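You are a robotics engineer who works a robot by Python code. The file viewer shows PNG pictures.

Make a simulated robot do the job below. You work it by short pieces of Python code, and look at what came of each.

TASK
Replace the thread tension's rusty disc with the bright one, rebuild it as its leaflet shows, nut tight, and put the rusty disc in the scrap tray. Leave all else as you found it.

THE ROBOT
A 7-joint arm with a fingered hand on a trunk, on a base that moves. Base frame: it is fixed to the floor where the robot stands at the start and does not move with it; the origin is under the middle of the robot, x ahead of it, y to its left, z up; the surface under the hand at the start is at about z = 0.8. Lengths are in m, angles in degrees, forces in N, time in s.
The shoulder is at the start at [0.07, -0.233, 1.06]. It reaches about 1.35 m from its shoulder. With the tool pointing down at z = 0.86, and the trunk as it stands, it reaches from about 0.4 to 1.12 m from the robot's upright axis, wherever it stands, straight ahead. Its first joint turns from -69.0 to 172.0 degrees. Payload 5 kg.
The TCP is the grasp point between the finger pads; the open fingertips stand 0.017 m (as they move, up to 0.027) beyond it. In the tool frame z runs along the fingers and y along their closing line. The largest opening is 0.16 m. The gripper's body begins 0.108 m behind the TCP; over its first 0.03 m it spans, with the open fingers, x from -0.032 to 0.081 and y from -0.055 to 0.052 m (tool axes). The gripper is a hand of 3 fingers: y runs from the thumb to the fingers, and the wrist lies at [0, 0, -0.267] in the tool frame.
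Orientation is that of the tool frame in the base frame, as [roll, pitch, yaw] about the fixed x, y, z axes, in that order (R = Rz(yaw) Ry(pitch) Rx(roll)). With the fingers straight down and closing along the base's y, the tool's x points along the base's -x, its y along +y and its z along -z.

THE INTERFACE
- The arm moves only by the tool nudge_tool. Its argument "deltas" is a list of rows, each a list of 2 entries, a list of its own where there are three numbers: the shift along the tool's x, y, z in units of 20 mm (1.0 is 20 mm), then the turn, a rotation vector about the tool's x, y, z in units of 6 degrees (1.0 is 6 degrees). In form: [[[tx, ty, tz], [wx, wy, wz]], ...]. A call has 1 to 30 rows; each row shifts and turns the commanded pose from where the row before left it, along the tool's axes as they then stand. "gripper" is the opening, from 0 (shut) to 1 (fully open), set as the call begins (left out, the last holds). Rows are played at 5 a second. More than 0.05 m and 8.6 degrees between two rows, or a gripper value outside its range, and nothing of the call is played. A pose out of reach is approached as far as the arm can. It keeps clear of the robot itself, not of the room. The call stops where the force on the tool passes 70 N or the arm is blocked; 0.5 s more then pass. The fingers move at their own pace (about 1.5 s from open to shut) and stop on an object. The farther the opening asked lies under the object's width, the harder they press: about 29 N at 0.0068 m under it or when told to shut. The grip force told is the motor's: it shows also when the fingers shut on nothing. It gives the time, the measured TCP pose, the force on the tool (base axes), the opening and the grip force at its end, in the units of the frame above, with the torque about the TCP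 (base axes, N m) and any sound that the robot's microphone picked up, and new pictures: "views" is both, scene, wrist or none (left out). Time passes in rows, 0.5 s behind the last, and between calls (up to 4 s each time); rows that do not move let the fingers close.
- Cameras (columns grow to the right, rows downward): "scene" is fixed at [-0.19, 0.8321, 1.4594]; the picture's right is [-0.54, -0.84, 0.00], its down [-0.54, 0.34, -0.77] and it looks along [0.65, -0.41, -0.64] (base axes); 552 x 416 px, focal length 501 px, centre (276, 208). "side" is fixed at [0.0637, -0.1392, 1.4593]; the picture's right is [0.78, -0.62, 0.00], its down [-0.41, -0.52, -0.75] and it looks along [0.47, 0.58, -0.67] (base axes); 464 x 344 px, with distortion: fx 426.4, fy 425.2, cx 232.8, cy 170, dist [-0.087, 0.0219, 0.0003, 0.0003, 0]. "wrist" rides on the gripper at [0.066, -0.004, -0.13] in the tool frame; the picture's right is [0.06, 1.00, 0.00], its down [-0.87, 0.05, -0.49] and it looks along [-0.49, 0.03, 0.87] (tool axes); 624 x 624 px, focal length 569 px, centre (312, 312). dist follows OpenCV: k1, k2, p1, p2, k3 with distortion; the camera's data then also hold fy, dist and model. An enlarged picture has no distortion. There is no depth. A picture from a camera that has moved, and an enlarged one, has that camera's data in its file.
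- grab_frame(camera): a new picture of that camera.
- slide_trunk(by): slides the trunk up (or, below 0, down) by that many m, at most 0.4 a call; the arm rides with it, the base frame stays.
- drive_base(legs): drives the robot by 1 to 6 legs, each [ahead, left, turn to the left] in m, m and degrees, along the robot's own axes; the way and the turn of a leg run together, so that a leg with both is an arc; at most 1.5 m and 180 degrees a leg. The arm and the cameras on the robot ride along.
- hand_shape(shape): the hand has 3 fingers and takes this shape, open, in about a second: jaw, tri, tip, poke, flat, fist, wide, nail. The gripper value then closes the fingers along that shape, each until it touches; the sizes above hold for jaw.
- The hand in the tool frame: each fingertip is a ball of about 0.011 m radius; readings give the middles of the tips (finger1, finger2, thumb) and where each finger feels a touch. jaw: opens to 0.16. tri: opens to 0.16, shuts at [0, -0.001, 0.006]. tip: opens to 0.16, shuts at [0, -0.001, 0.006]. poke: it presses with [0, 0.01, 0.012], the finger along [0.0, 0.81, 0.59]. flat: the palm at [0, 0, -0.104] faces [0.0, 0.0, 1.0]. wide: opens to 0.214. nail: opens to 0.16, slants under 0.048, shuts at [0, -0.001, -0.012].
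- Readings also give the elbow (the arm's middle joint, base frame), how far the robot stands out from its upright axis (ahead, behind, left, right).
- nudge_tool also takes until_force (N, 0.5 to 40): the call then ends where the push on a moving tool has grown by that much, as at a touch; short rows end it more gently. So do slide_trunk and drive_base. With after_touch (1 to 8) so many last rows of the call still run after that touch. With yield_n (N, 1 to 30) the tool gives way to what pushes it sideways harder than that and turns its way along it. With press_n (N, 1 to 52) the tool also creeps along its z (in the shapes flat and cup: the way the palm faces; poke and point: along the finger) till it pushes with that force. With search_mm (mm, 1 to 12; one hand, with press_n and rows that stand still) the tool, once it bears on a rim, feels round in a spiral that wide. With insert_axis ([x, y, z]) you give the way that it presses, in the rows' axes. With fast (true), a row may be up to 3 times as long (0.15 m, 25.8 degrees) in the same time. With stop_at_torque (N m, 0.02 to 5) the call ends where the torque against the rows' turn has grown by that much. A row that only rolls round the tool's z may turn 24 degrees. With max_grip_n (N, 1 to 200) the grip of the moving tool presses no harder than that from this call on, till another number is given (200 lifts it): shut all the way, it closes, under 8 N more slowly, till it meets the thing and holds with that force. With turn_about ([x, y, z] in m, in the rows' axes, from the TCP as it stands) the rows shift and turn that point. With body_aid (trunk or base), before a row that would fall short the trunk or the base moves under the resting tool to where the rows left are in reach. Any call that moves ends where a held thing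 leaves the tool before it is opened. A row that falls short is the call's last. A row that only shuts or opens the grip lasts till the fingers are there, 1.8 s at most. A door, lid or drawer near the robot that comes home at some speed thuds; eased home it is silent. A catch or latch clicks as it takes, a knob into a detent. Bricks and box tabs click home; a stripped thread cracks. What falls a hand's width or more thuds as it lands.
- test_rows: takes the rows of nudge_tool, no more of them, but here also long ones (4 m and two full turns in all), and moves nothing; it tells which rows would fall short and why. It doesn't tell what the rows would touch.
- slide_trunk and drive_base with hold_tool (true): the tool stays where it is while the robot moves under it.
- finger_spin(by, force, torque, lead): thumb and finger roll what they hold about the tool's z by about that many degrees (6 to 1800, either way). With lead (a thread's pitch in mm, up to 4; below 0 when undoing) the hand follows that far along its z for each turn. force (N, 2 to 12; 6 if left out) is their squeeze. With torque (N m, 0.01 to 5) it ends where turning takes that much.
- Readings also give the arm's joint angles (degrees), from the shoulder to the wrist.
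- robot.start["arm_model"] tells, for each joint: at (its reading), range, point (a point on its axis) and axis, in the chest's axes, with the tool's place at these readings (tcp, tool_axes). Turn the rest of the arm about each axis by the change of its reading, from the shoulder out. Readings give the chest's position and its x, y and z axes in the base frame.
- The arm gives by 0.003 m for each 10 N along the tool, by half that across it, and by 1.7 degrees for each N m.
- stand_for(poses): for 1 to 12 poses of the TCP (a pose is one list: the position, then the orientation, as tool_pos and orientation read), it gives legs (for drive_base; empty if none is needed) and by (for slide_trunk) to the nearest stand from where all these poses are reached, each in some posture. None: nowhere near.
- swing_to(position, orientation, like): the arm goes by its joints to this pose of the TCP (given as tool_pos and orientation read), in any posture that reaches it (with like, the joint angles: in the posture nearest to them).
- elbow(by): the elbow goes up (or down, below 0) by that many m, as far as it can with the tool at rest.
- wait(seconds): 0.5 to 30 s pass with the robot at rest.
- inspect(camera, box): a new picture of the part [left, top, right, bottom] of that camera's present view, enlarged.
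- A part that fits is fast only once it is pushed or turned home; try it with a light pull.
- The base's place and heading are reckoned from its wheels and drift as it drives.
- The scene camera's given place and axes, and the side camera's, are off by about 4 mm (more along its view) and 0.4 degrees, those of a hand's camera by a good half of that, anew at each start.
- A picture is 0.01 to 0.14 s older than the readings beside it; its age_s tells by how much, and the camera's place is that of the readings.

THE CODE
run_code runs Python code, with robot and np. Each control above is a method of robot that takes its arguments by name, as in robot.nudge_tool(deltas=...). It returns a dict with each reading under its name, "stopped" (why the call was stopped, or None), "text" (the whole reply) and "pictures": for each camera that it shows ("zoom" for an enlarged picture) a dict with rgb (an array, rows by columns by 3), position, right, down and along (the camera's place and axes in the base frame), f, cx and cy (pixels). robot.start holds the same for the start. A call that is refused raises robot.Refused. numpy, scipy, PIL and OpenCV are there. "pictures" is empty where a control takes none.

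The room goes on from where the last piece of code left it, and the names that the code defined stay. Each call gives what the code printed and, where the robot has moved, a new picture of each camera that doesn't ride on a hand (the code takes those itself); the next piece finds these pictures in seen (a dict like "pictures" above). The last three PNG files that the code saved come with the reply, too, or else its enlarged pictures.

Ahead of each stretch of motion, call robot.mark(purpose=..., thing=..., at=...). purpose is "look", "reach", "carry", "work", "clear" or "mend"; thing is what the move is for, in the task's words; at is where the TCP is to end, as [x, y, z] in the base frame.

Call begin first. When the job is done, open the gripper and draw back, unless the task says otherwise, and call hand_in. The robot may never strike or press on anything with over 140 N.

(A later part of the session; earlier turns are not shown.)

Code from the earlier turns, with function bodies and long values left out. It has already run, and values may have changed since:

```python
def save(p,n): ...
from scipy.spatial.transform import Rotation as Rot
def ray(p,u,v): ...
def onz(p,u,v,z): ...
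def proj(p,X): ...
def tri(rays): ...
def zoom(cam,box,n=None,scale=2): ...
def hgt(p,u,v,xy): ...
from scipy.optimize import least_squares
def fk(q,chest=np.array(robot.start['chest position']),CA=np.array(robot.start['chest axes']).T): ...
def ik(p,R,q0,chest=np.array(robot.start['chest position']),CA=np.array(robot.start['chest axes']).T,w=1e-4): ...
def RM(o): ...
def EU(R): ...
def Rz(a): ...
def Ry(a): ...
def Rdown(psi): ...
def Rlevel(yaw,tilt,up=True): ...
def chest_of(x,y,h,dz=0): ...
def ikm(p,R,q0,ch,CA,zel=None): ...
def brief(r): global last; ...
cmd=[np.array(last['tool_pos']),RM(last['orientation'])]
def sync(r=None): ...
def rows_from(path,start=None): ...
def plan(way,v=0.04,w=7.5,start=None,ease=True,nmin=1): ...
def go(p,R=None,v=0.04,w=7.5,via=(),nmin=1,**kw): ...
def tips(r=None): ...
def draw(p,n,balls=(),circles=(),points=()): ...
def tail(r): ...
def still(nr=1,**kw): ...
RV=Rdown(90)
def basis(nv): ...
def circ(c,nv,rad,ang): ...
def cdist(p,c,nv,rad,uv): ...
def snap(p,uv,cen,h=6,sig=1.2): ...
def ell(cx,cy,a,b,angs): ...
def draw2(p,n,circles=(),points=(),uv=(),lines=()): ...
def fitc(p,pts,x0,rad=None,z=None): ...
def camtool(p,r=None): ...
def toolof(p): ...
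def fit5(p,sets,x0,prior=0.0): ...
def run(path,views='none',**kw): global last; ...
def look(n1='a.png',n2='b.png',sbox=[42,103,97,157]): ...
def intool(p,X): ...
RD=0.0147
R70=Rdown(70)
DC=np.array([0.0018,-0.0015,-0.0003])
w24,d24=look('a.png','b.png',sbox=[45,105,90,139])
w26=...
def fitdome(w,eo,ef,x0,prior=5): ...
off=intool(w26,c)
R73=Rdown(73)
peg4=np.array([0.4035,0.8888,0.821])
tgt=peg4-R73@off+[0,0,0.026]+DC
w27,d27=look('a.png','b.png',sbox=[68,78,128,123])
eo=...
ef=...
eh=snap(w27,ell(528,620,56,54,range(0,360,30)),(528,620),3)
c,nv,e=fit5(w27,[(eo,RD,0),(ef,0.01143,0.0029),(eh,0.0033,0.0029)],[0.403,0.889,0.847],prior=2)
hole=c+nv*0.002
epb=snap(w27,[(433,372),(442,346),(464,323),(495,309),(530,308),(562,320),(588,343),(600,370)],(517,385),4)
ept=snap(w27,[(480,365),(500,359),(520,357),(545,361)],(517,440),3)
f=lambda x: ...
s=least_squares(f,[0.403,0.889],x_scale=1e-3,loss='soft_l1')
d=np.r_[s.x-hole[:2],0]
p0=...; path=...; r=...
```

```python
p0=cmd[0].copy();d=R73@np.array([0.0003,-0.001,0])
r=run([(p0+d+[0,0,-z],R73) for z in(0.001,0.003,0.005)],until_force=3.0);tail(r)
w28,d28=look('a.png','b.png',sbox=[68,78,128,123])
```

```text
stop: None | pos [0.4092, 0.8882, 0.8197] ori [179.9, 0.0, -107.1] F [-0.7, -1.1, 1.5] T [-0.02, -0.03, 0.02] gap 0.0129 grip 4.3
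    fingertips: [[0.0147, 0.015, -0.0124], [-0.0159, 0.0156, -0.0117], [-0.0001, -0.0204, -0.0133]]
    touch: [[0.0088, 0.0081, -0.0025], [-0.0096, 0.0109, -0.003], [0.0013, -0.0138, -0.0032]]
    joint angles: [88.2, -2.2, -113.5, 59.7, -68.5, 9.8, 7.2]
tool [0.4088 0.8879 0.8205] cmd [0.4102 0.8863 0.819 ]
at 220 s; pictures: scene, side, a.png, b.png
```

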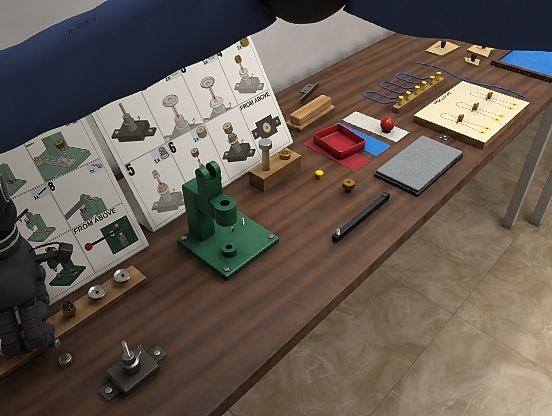

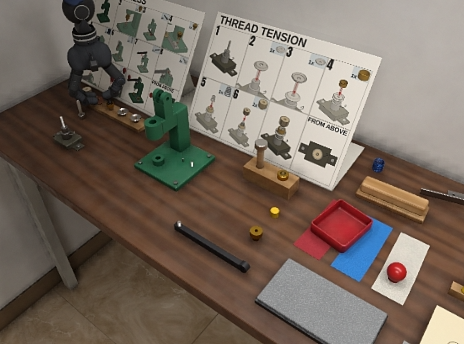

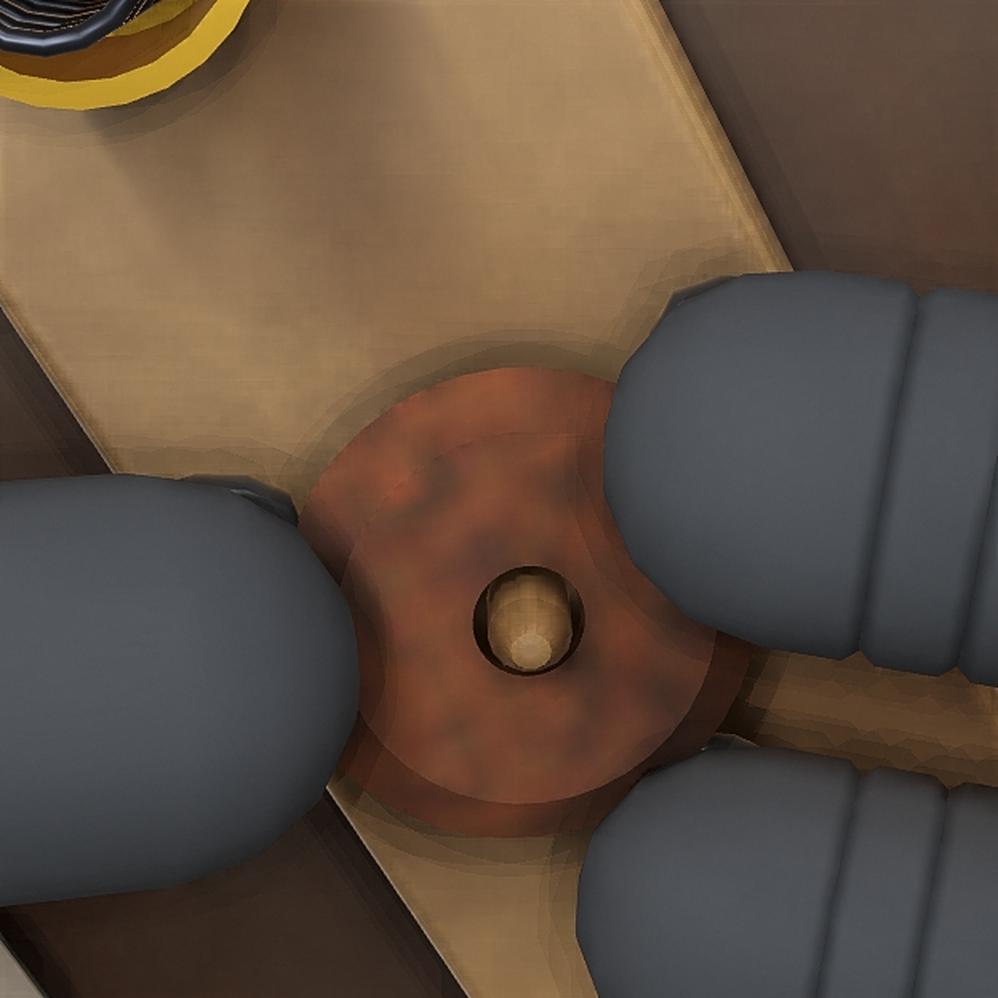

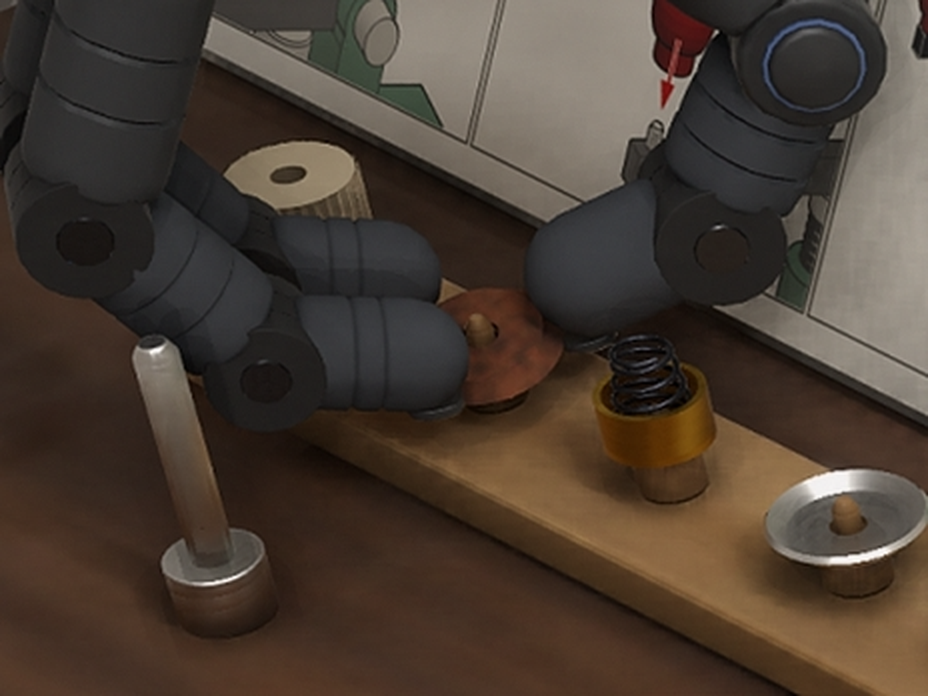

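```python
rusty_park=cmd[0].copy()
robot.mark(purpose='clear',thing='rusty disc',at=[0.409,0.887,0.855])
r=still(2,gripper=0.19)
p0=cmd[0].copy()
robot.mark(purpose='reach',thing='bright disc',at=[0.434,0.790,0.8215])
tg=np.array([0.4350,0.7893,0.8215])
path=plan([(p0+[0,0,0.022],R73),(p0+[0.003,-0.012,0.04],R73),(tg+[-0.003,0.012,0.038],R70),(tg+[0,0,0.02],R70),(tg,R70)],v=0.014)
r=run(path);tail(r)
w29,d29=look('a.png','b.png',sbox=[72,80,152,140])
```

```text
stop: None | pos [0.4093, 0.8881, 0.8194] ori [179.9, 0.0, -107.1] F [0.6, 0.4, 1.2] T [-0.01, 0.02, 0.0] gap 0.0281 grip 0.0
    mean force: [0.1, -0.12, 0.36]
    fingertips: [[0.0147, 0.0259, -0.0119], [-0.0157, 0.0255, -0.0118], [-0.001, -0.0267, -0.0131]]
    joint angles: [88.2, -2.2, -113.5, 59.7, -68.5, 9.8, 7.2]
stop: None | pos [0.4328, 0.7883, 0.822] ori [179.9, 0.2, -109.8] F [1.0, 0.9, -0.5] T [0.01, -0.01, 0.02] gap 0.0281 grip 0.1
    fingertips: [[0.0147, 0.0259, -0.0119], [-0.0157, 0.0255, -0.0118], [-0.001, -0.0267, -0.0131]]
    joint angles: [88.7, 8.1, -111.9, 69.3, -68.6, 6.2, 8.3]
tool [0.4335 0.7907 0.8215] cmd [0.435  0.7893 0.8215]
at 225 s; pictures: scene, side, a.png, b.png
```

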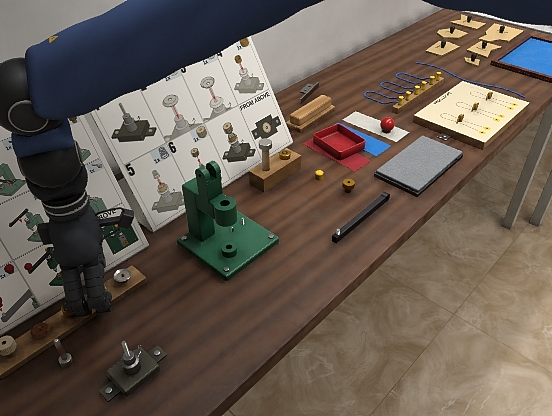

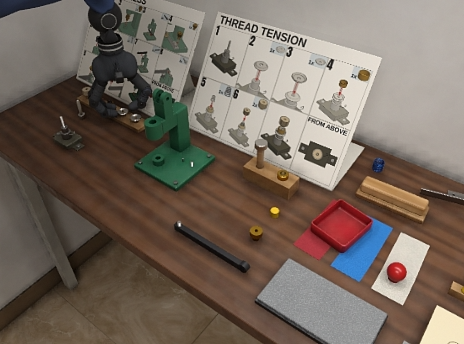

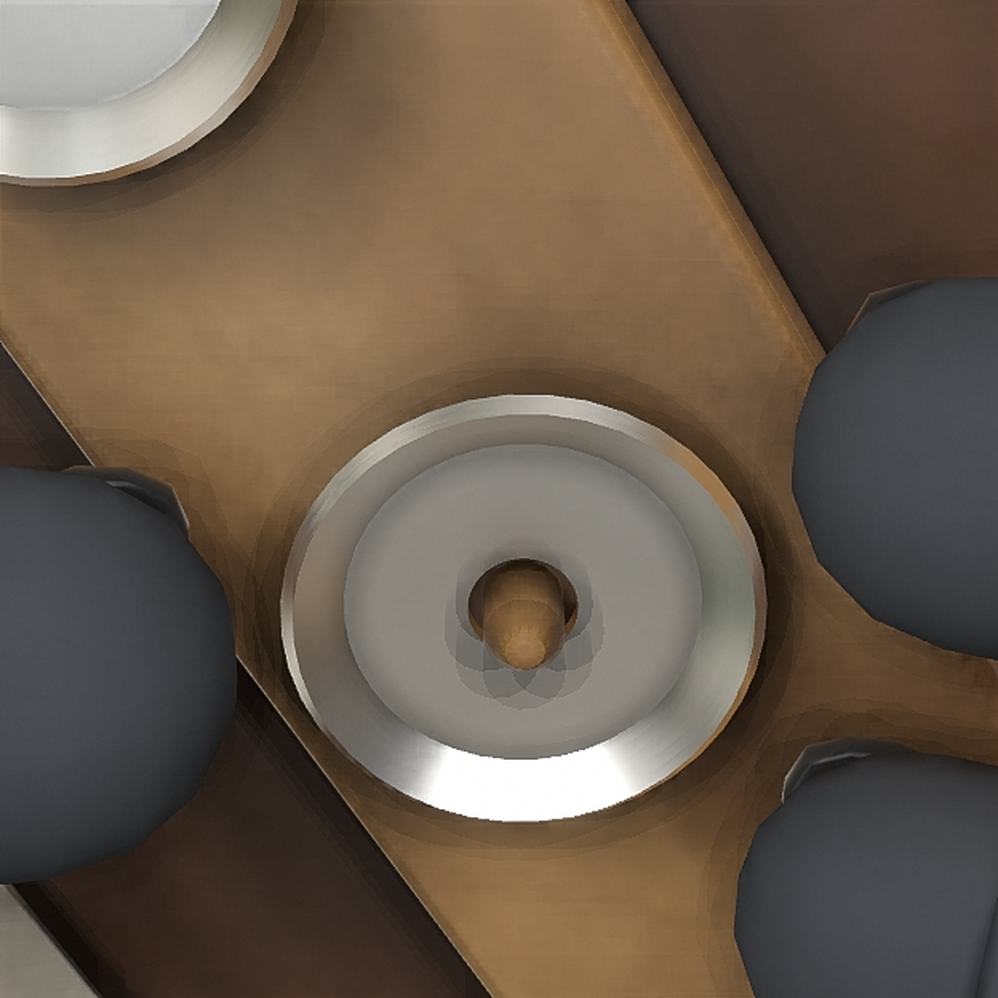

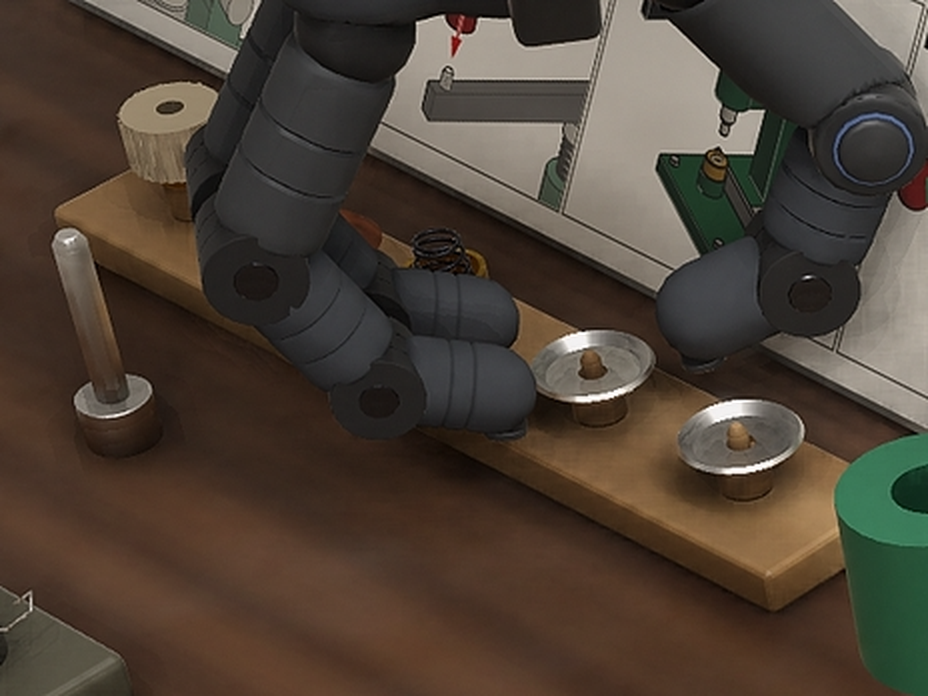

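```python
eo=snap(w29,ell(523,608,243,214,range(0,360,15)),(523,608),6)
c,nv,e=fit5(w29,[(eo,RD,0)],[0.43,0.79,0.825],prior=200);print(c,nv,e,intool(w29,c))
r=still(5,gripper=0.0,max_grip_n=4)
robot.mark(purpose='carry',thing='bright disc, to the table for turning over',at=[0.304,0.685,0.802])
p0=cmd[0].copy()
if r['finger_gap']>0.008:
    path=plan([(p0+[0,0,0.012],R70)],v=0.004,ease=False)
    path+=plan([(p0+[-0.01,-0.003,0.03],R70),((0.36,0.73,0.86),Rdown(80)),((0.31,0.69,0.84),Rdown(89)),((0.304,0.685,0.818),RV)],start=path[-1],v=0.018)
    r=run(path);tail(r)
w30,d30=look('a.png','b.png',sbox=[70,128,130,173])
zoom('side',[72,80,152,140],'c.png')
```

```text
[0.42978395 0.79269003 0.82471575] [0.00413914 0.00841069 0.99995606] 0.6637435218158156 [-0.00066776  0.00415981 -0.00322186]
stop: None | pos [0.4336, 0.7895, 0.8218] ori [179.9, 0.2, -109.8] F [-0.7, -1.5, 1.0] T [0.02, 0.01, 0.02] gap 0.0118 grip 4.1
    mean force: [-1.08, -0.91, 0.64]
    fingertips: [[0.0147, 0.0133, -0.0105], [-0.0143, 0.0174, -0.0117], [-0.0002, -0.0202, -0.0121]]
    touch: [[0.0085, 0.0077, -0.003], [-0.0096, 0.0103, -0.003], [-0.0012, -0.0128, -0.003]]
    joint angles: [88.7, 8.1, -111.9, 69.3, -68.6, 6.2, 8.3]
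stop: None | pos [0.3023, 0.686, 0.8175] ori [179.6, -0.1, -90.2] F [-0.3, -0.2, 0.4] T [0.0, 0.03, 0.03] gap 0.0106 grip 2.8
    fingertips: [[0.0147, 0.0133, -0.0105], [-0.0145, 0.0176, -0.0116], [-0.0002, -0.0202, -0.0121]]
    touch: [[0.0087, 0.008, -0.0033], [-0.0093, 0.0102, -0.0029], [0.0003, -0.0122, -0.003]]
    joint angles: [91.6, 20.1, -113.8, 98.9, -66.9, -2.0, 4.3]
tool [0.303  0.6869 0.8173] cmd [0.304 0.685 0.818]
at 231 s; pictures: scene, side, a.png, b.png, c.png
```

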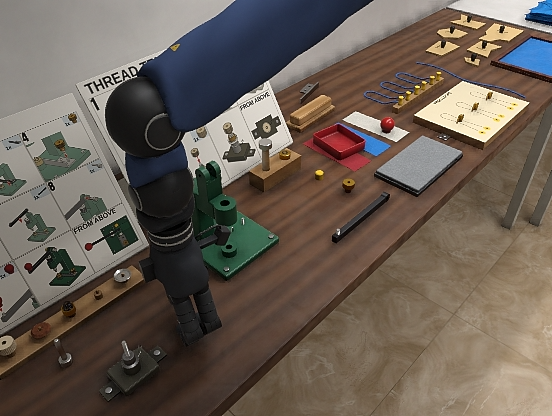

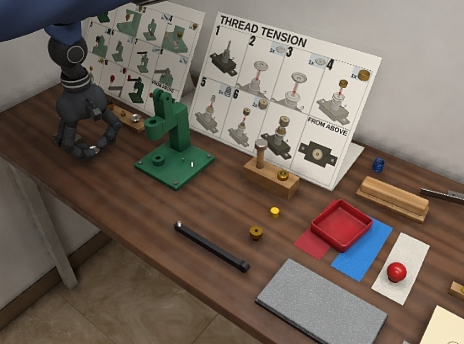

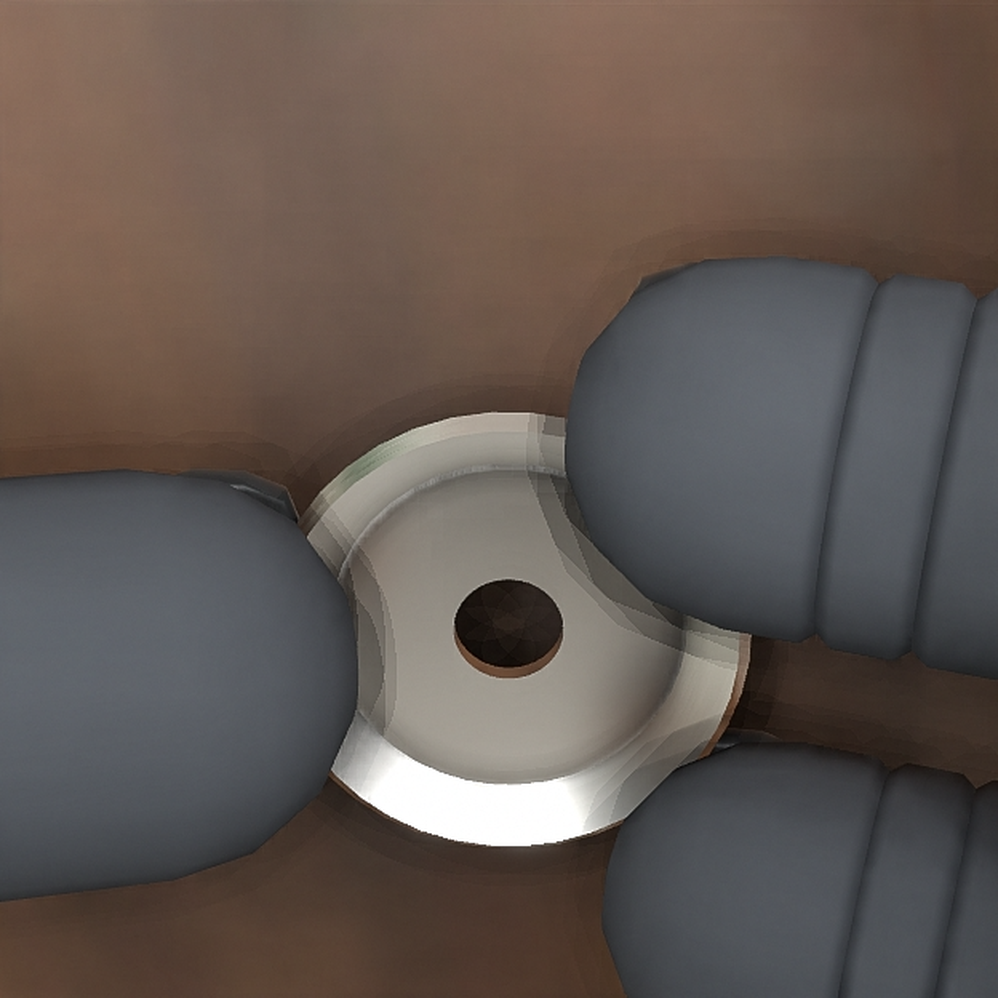

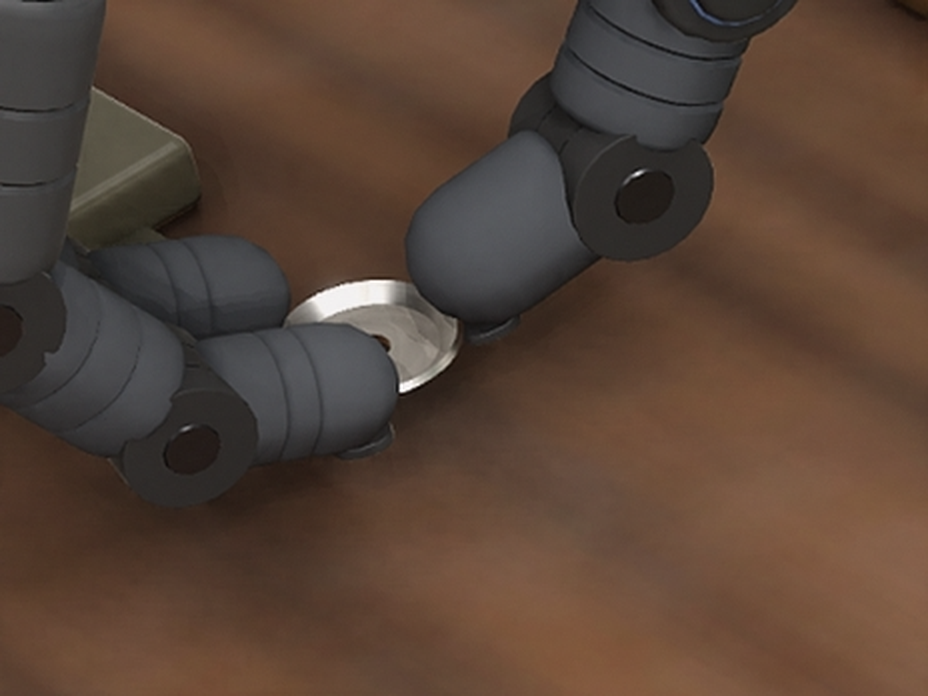

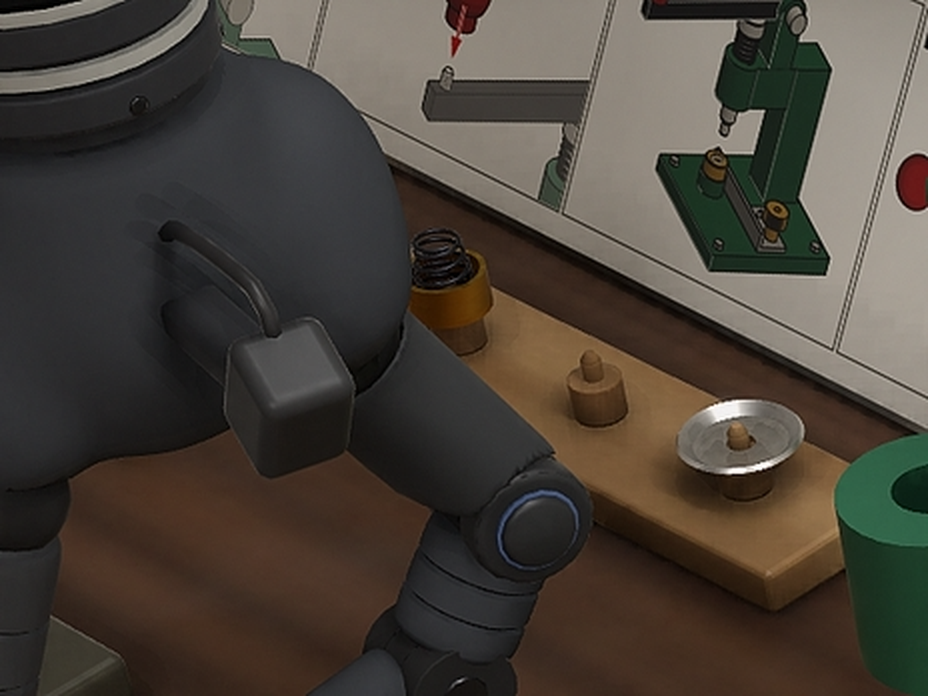

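```python
p0=cmd[0].copy()
path=plan([(p0+[0,0,-0.010],RV)],v=0.004,ease=False)
path+=plan([(p0+[0,0,-0.022],RV)],v=0.0015,start=path[-1],ease=False)
r=run(path,until_force=3.0);tail(r)
z_touch=cmd[0][2]
if r['stopped']:
    r=still(3,gripper=0.145)
w31,d31=look('a.png','b.png',sbox=[70,132,120,170])
```

```text
stop: stopped in row 12: the force on the tool changed by as much as was asked; the commanded pose now lies on the row's line, as far along as the tool got | pos [0.3019, 0.6853, 0.8004] ori [179.6, -0.1, -90.2] F [0.1, -1.0, 0.5] T [0.01, 0.0, 0.0] gap 0.0106 grip 3.8
    fingertips: [[0.0147, 0.0133, -0.0105], [-0.0145, 0.0176, -0.0116], [-0.0002, -0.0202, -0.0121]]
    touch: [[0.009, 0.0085, -0.0027], [-0.0093, 0.0107, -0.0031], [-0.0004, -0.0129, -0.0032]]
    joint angles: [90.3, 19.9, -114.3, 97.9, -66.1, -2.9, 3.6]
    stopped in row 12: the force on the tool changed by as much as was asked; the commanded pose now lies on the row's line, as far along as the tool got
stop: None | pos [0.3022, 0.6868, 0.7995] ori [179.6, -0.1, -90.2] F [1.2, 0.0, -0.6] T [0.02, -0.02, -0.01] gap 0.0227 grip 0.1
    mean force: [0.16, -0.1, 0.38]
    fingertips: [[0.0146, 0.0225, -0.0117], [-0.0154, 0.0216, -0.0106], [0.0006, -0.024, -0.0135]]
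    joint angles: [90.3, 19.8, -114.2, 97.9, -66.1, -2.9, 3.7]
tool [0.3032 0.6878 0.8006] cmd [0.304  0.685  0.8004]
at 235 s; pictures: scene, side, a.png, b.png
```

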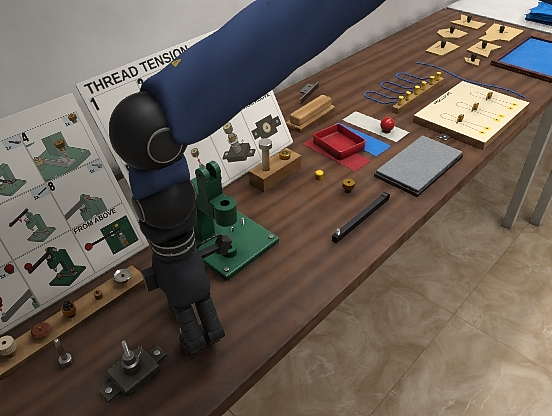

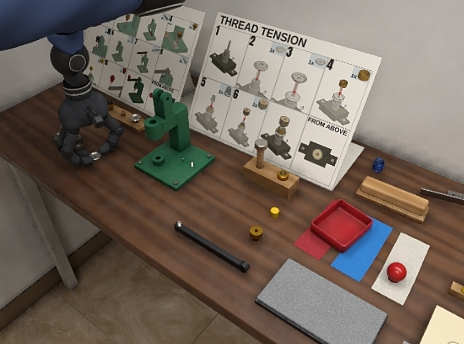

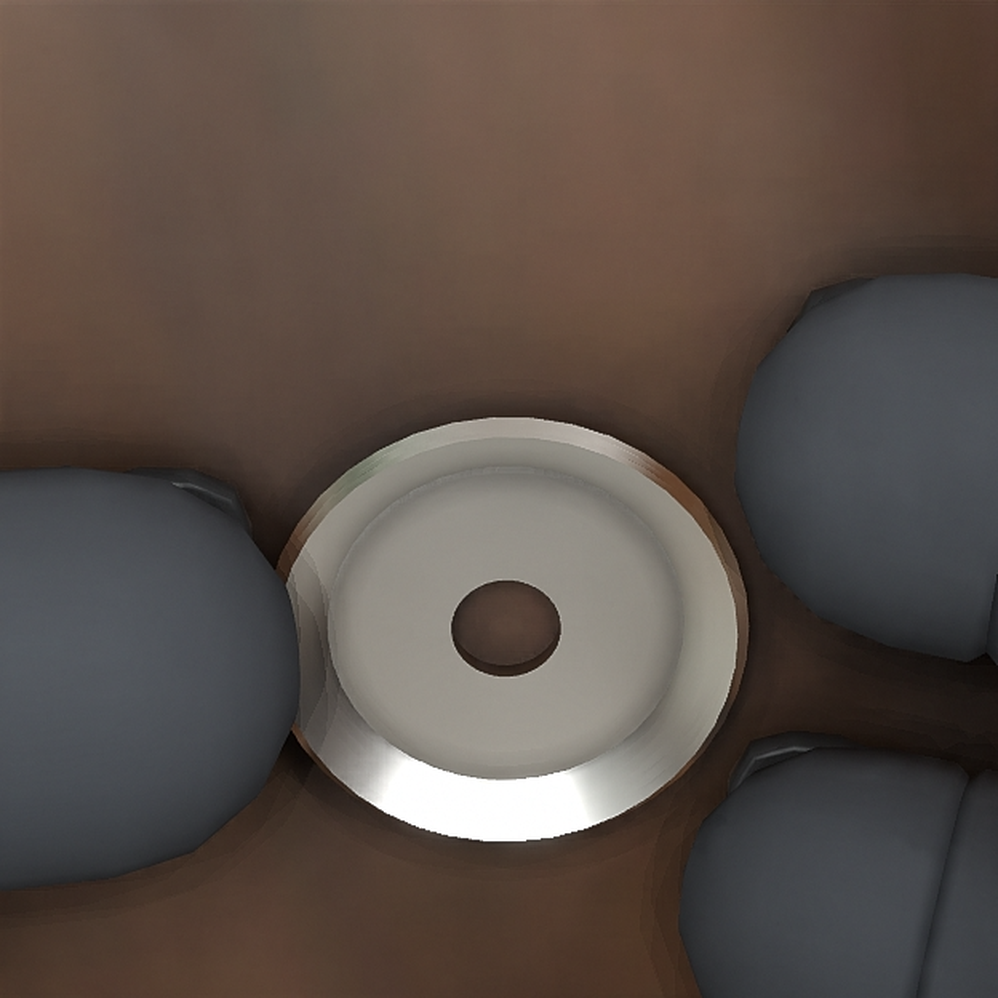

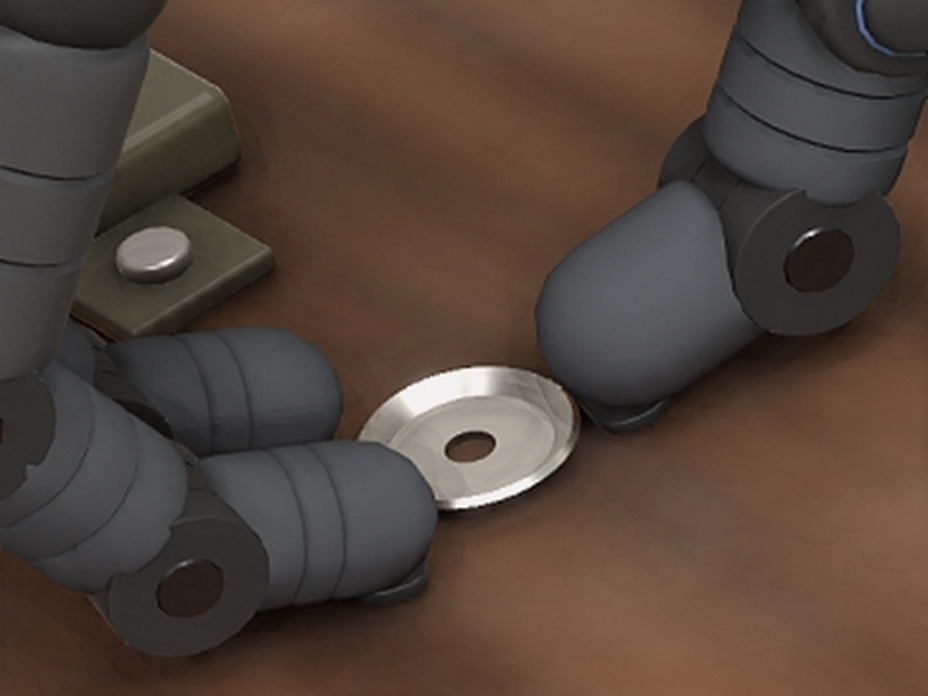

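```python
def fitcup(w,eo,eh,x0,prior=2):
    return fit5(w,[(eo,RD,0),(eh,0.0033,-0.0013)],x0,prior=prior)
eo=snap(w31,ell(508,629,240,212,list(range(-160,150,15))),(508,629),6)
c,nv,e=fit5(w31,[(eo,RD,0)],[0.30,0.69,0.804],prior=200);print(c,nv,e,intool(w31,c))
robot.mark(purpose='work',thing='bright disc (turn it over)',at=[0.3007,0.686,0.802])
p0=cmd[0].copy();d=RV@np.array([-0.0012,0.0033,0])
path=[(p0+[0,0,0.003],RV),(p0+d*0.2+[0,0,0.0058],RV),(p0+d*0.8+[0,0,0.0065],RV),(p0+d+[0,0,0.0055],RV)]+[(p0+d+[0,0,z],RV) for z in(0.0045,0.0035,0.0026,0.0018,0.0014)]
r=run(path);tail(r)
w32,d32=look('a.png','b.png',sbox=[70,132,120,170])
```

```text
[0.29997137 0.69019878 0.80329821] [-0.00114116  0.00187195  0.9999976 ] 1.0947512704903695 [-0.00243005  0.00325389 -0.00269209]
stop: None | pos [0.2984, 0.6867, 0.8021] ori [179.8, -0.1, -90.3] F [-0.6, -0.4, 2.1] T [-0.01, -0.03, 0.03] gap 0.0231 grip 0.1
    fingertips: [[0.0146, 0.0225, -0.0117], [-0.0154, 0.0216, -0.0106], [-0.0002, -0.0222, -0.0131]]
    touch: [-, -, [-0.0021, -0.0143, -0.002]]
    joint angles: [90.3, 19.9, -114.0, 98.3, -66.4, -3.1, 4.1]
tool [0.2979 0.6877 0.8028] cmd [0.3007 0.6862 0.8018]
at 237 s; pictures: scene, side, a.png, b.png
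```

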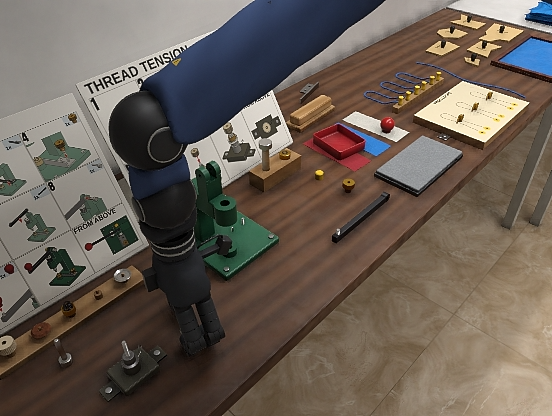

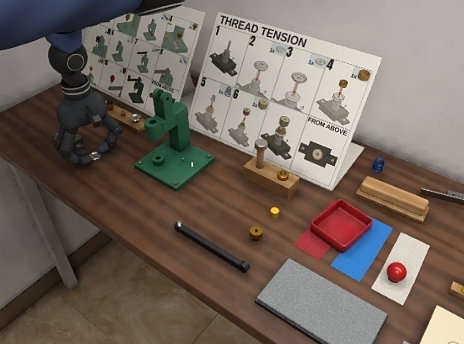

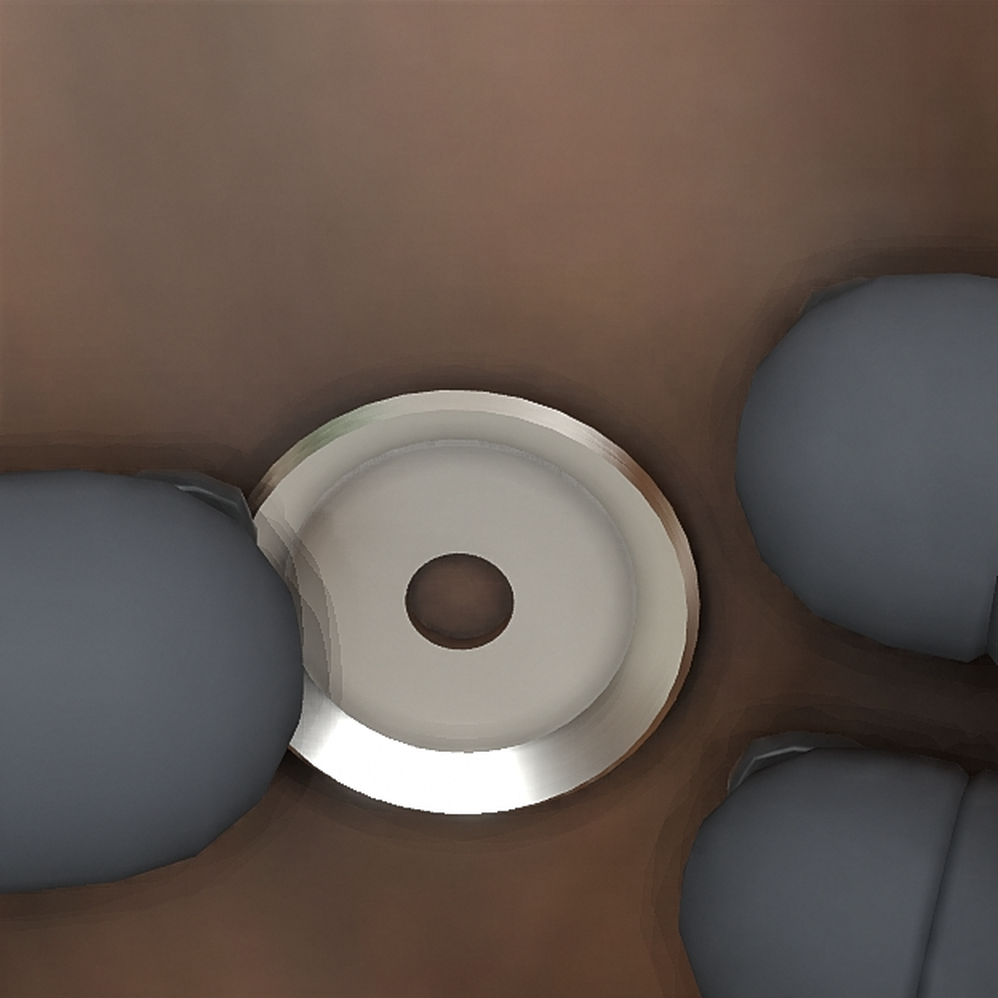

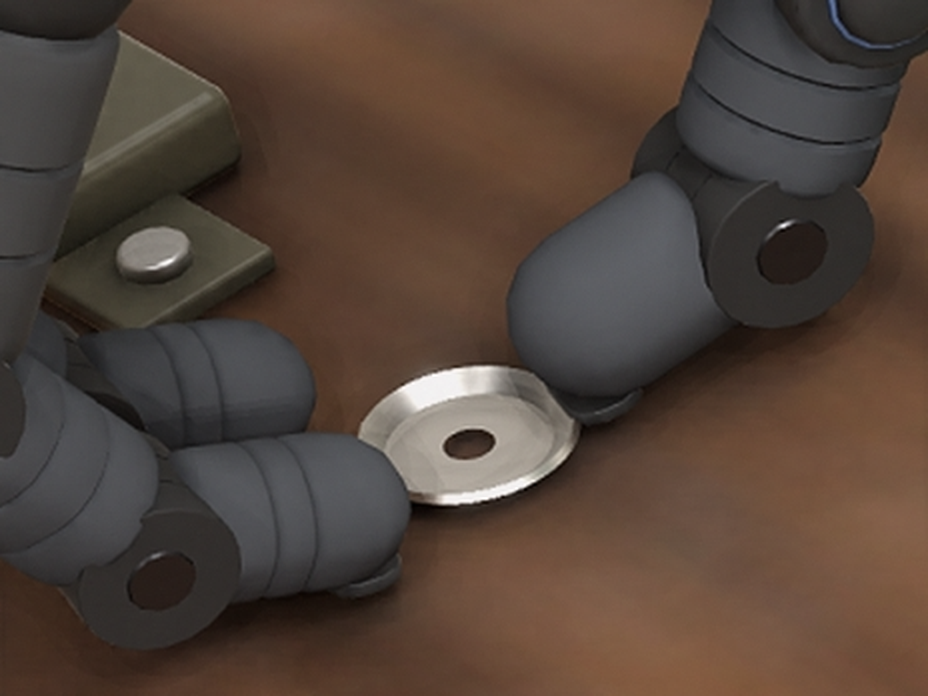

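```python
p0=cmd[0].copy()
r=run([(p0+RV@np.array([0,-y,0]),RV) for y in(0.0006,0.0013,0.002,0.002,0.002)]);tail(r)
w33,d33=look('a.png','b.png',sbox=[70,132,120,170])
```

```text
stop: None | pos [0.3002, 0.6856, 0.801] ori [179.7, -0.1, -90.2] F [-0.3, 0.7, 0.1] T [-0.02, -0.01, 0.02] gap 0.023 grip 0.1
    mean force: [0.49, 0.32, 1.05]
    fingertips: [[0.0146, 0.0225, -0.0117], [-0.0154, 0.0216, -0.0106], [0.0003, -0.0237, -0.0131]]
    joint angles: [90.3, 19.8, -114.0, 98.2, -66.4, -3.0, 3.9]
tool [0.3009 0.6889 0.8008] cmd [0.3027 0.6862 0.8018]
at 239 s; pictures: scene, side, a.png, b.png
```

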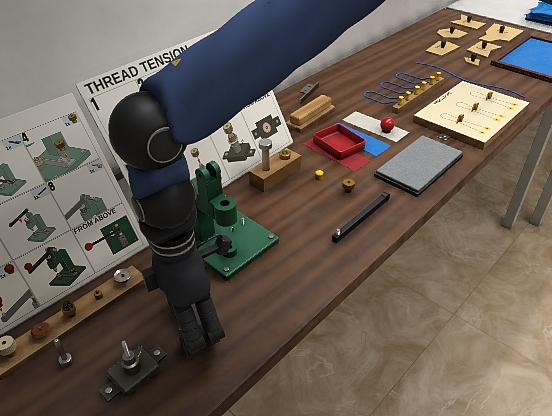

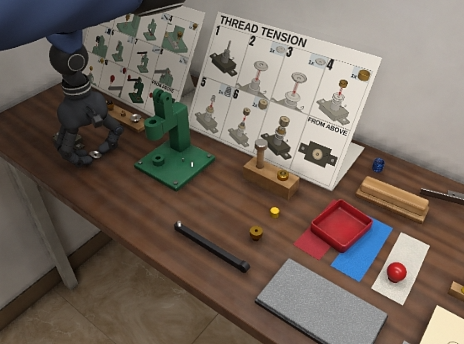

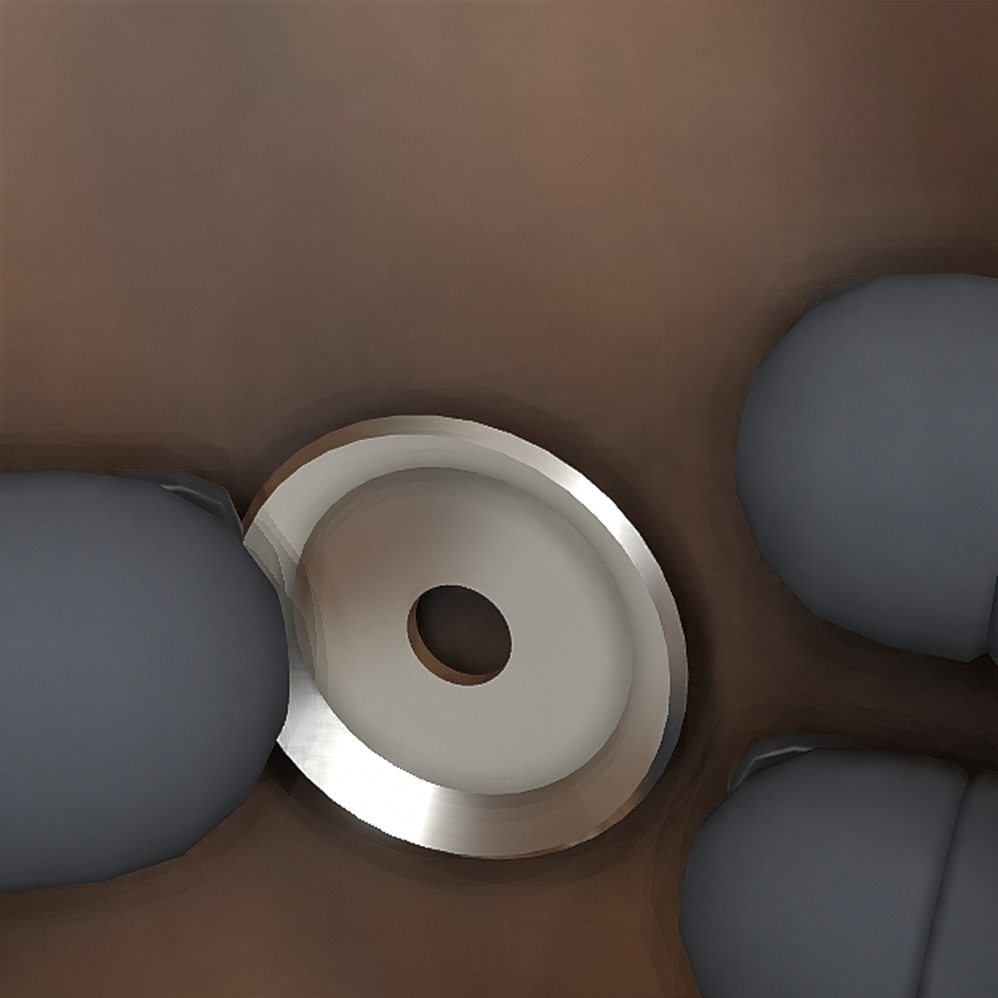

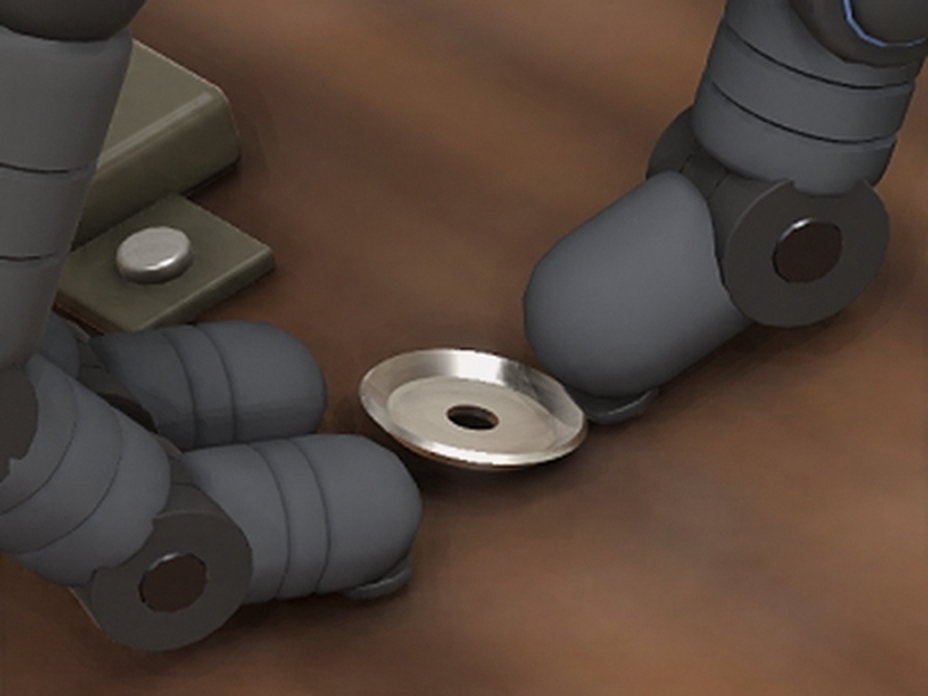

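```python
eo=snap(w33,[(250,510),(290,460),(345,427),(420,415),(490,427),(560,459),(625,512),(670,585),(688,670),(672,760),(630,815),(570,848),(500,858),(420,843),(350,808),(300,765)],(465,636),7)
eh=snap(w33,[(407,628),(415,600),(450,585),(485,596),(508,622),(511,650),(497,676),(468,685),(436,676),(415,653)],(459,635),3)
def fitcup(w,eo,eh,x0,n0=(0,0)):
    def un(x):
        nv=Rot.from_rotvec([x[3],x[4],0]).as_matrix()[:,2];return x[:3],nv
    def f(x):
        c,nv=un(x);return np.r_[cdist(w,c,nv,RD,eo),cdist(w,c-0.0012*nv,nv,0.0033,eh)]
    s=least_squares(f,list(x0)+list(np.radians(n0)),x_scale=[1e-3]*3+[.01]*2,loss='soft_l1');c,nv=un(s.x);return c,nv,np.degrees(s.x[3:]),np.abs(s.fun).mean()
res=fitcup(w33,eo,eh,[0.301,0.69,0.808],(0,22));print(res,intool(w33,res[0]))
p0=cmd[0].copy()
r=run([(p0+RV@np.array([0,-y,z]),RV) for y,z in((0.0003,0.0005),(0.0006,0.001),(0.0006,0.001),(0.0006,0.001))]);tail(r)
w34,d34=look('a.png','b.png',sbox=[70,132,120,170])
```

```text
(array([0.30114958, 0.69058555, 0.80606251]), array([ 0.35732678, -0.00488824,  0.93396664]), array([ 0.28640816, 20.93620711]), np.float64(1.0677823108623061)) [-0.00172269 -0.00016397 -0.00525217]
stop: None | pos [0.3008, 0.6869, 0.8005] ori [179.7, -0.1, -90.2] F [0.0, -0.5, 0.9] T [-0.02, 0.02, 0.0] gap 0.0228 grip 0.0
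    mean force: [-0.14, 0.28, 0.01]
    fingertips: [[0.0146, 0.0225, -0.0117], [-0.0154, 0.0216, -0.0106], [0.0, -0.0233, -0.0125]]
    joint angles: [90.2, 19.8, -114.1, 98.0, -66.3, -3.0, 3.8]
tool [0.3014 0.6875 0.7992] cmd [0.3033 0.6862 0.8008]
at 240 s; pictures: scene, side, a.png, b.png
```

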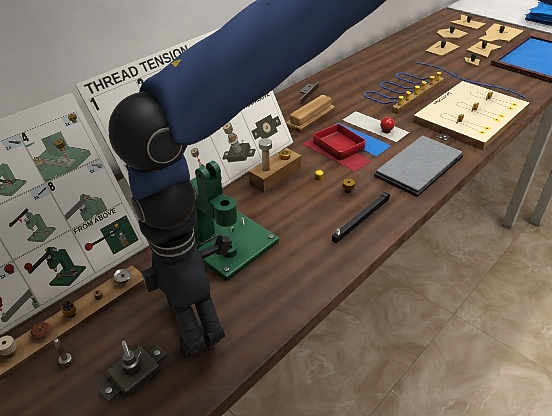

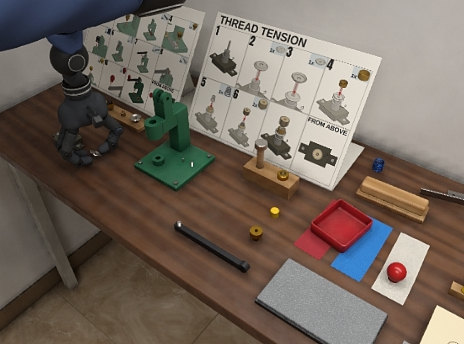

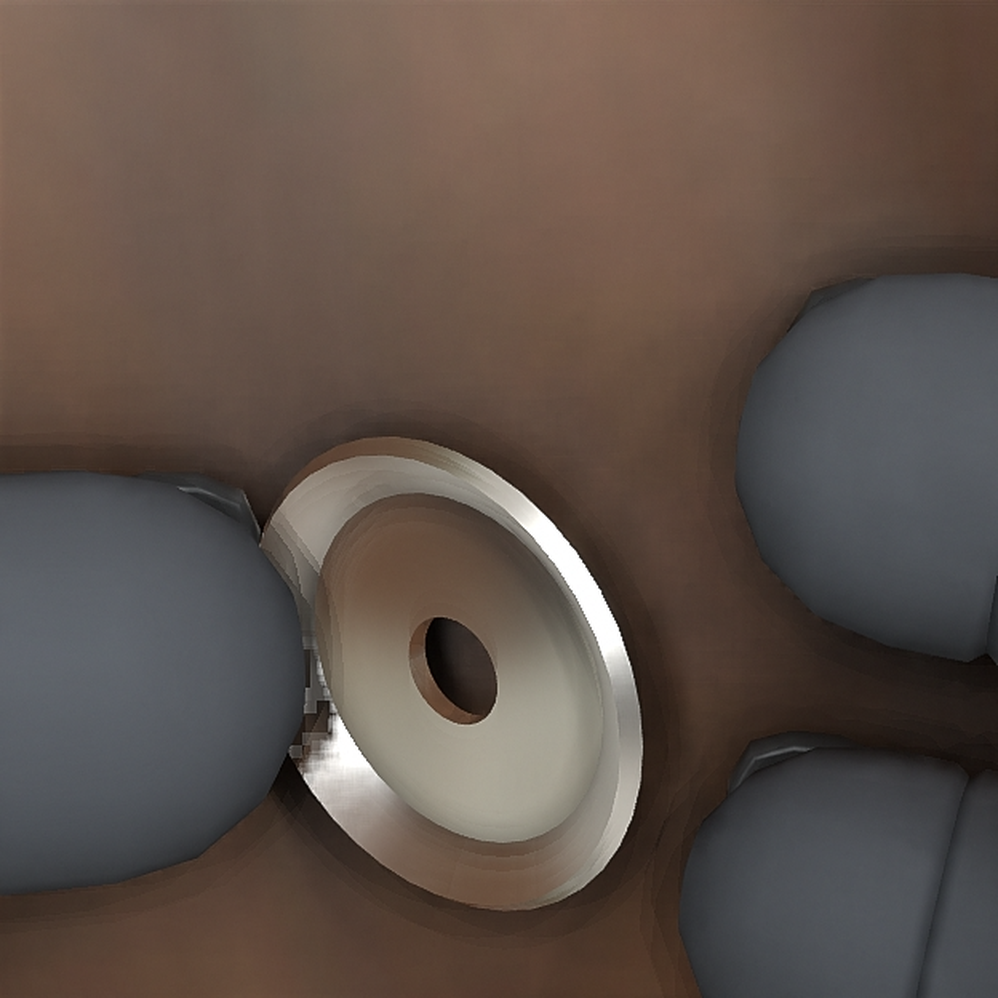

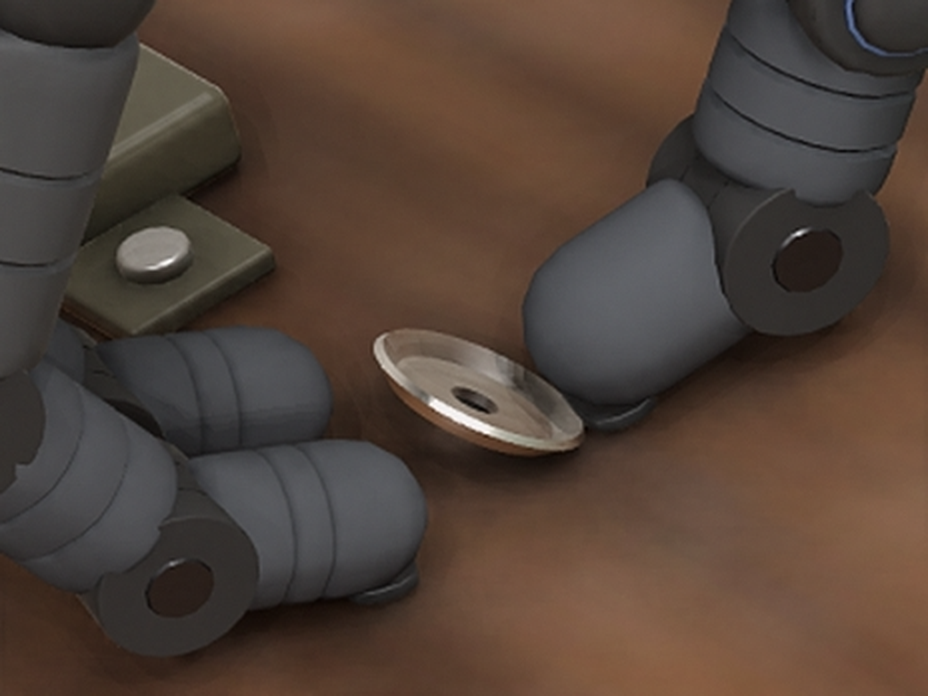

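```python
p0=cmd[0].copy()
r=run([(p0+RV@np.array([0,-0.0014,0]),RV)],gripper=0.124);tail(r)
w35,d35=look('a.png','b.png',sbox=[70,132,120,170])
```

```text
stop: None | pos [0.3035, 0.6864, 0.8007] ori [179.7, -0.1, -90.2] F [0.2, 0.3, 0.4] T [0.03, 0.01, 0.0] gap 0.0216 grip 0.1
    fingertips: [[0.0148, 0.0197, -0.012], [-0.0145, 0.02, -0.0123], [-0.0007, -0.0208, -0.0134]]
    joint angles: [90.2, 19.8, -114.0, 97.8, -66.3, -2.9, 3.6]
tool [0.3015 0.6891 0.8005] cmd [0.3047 0.6862 0.8008]
at 240 s; pictures: scene, side, a.png, b.png
```

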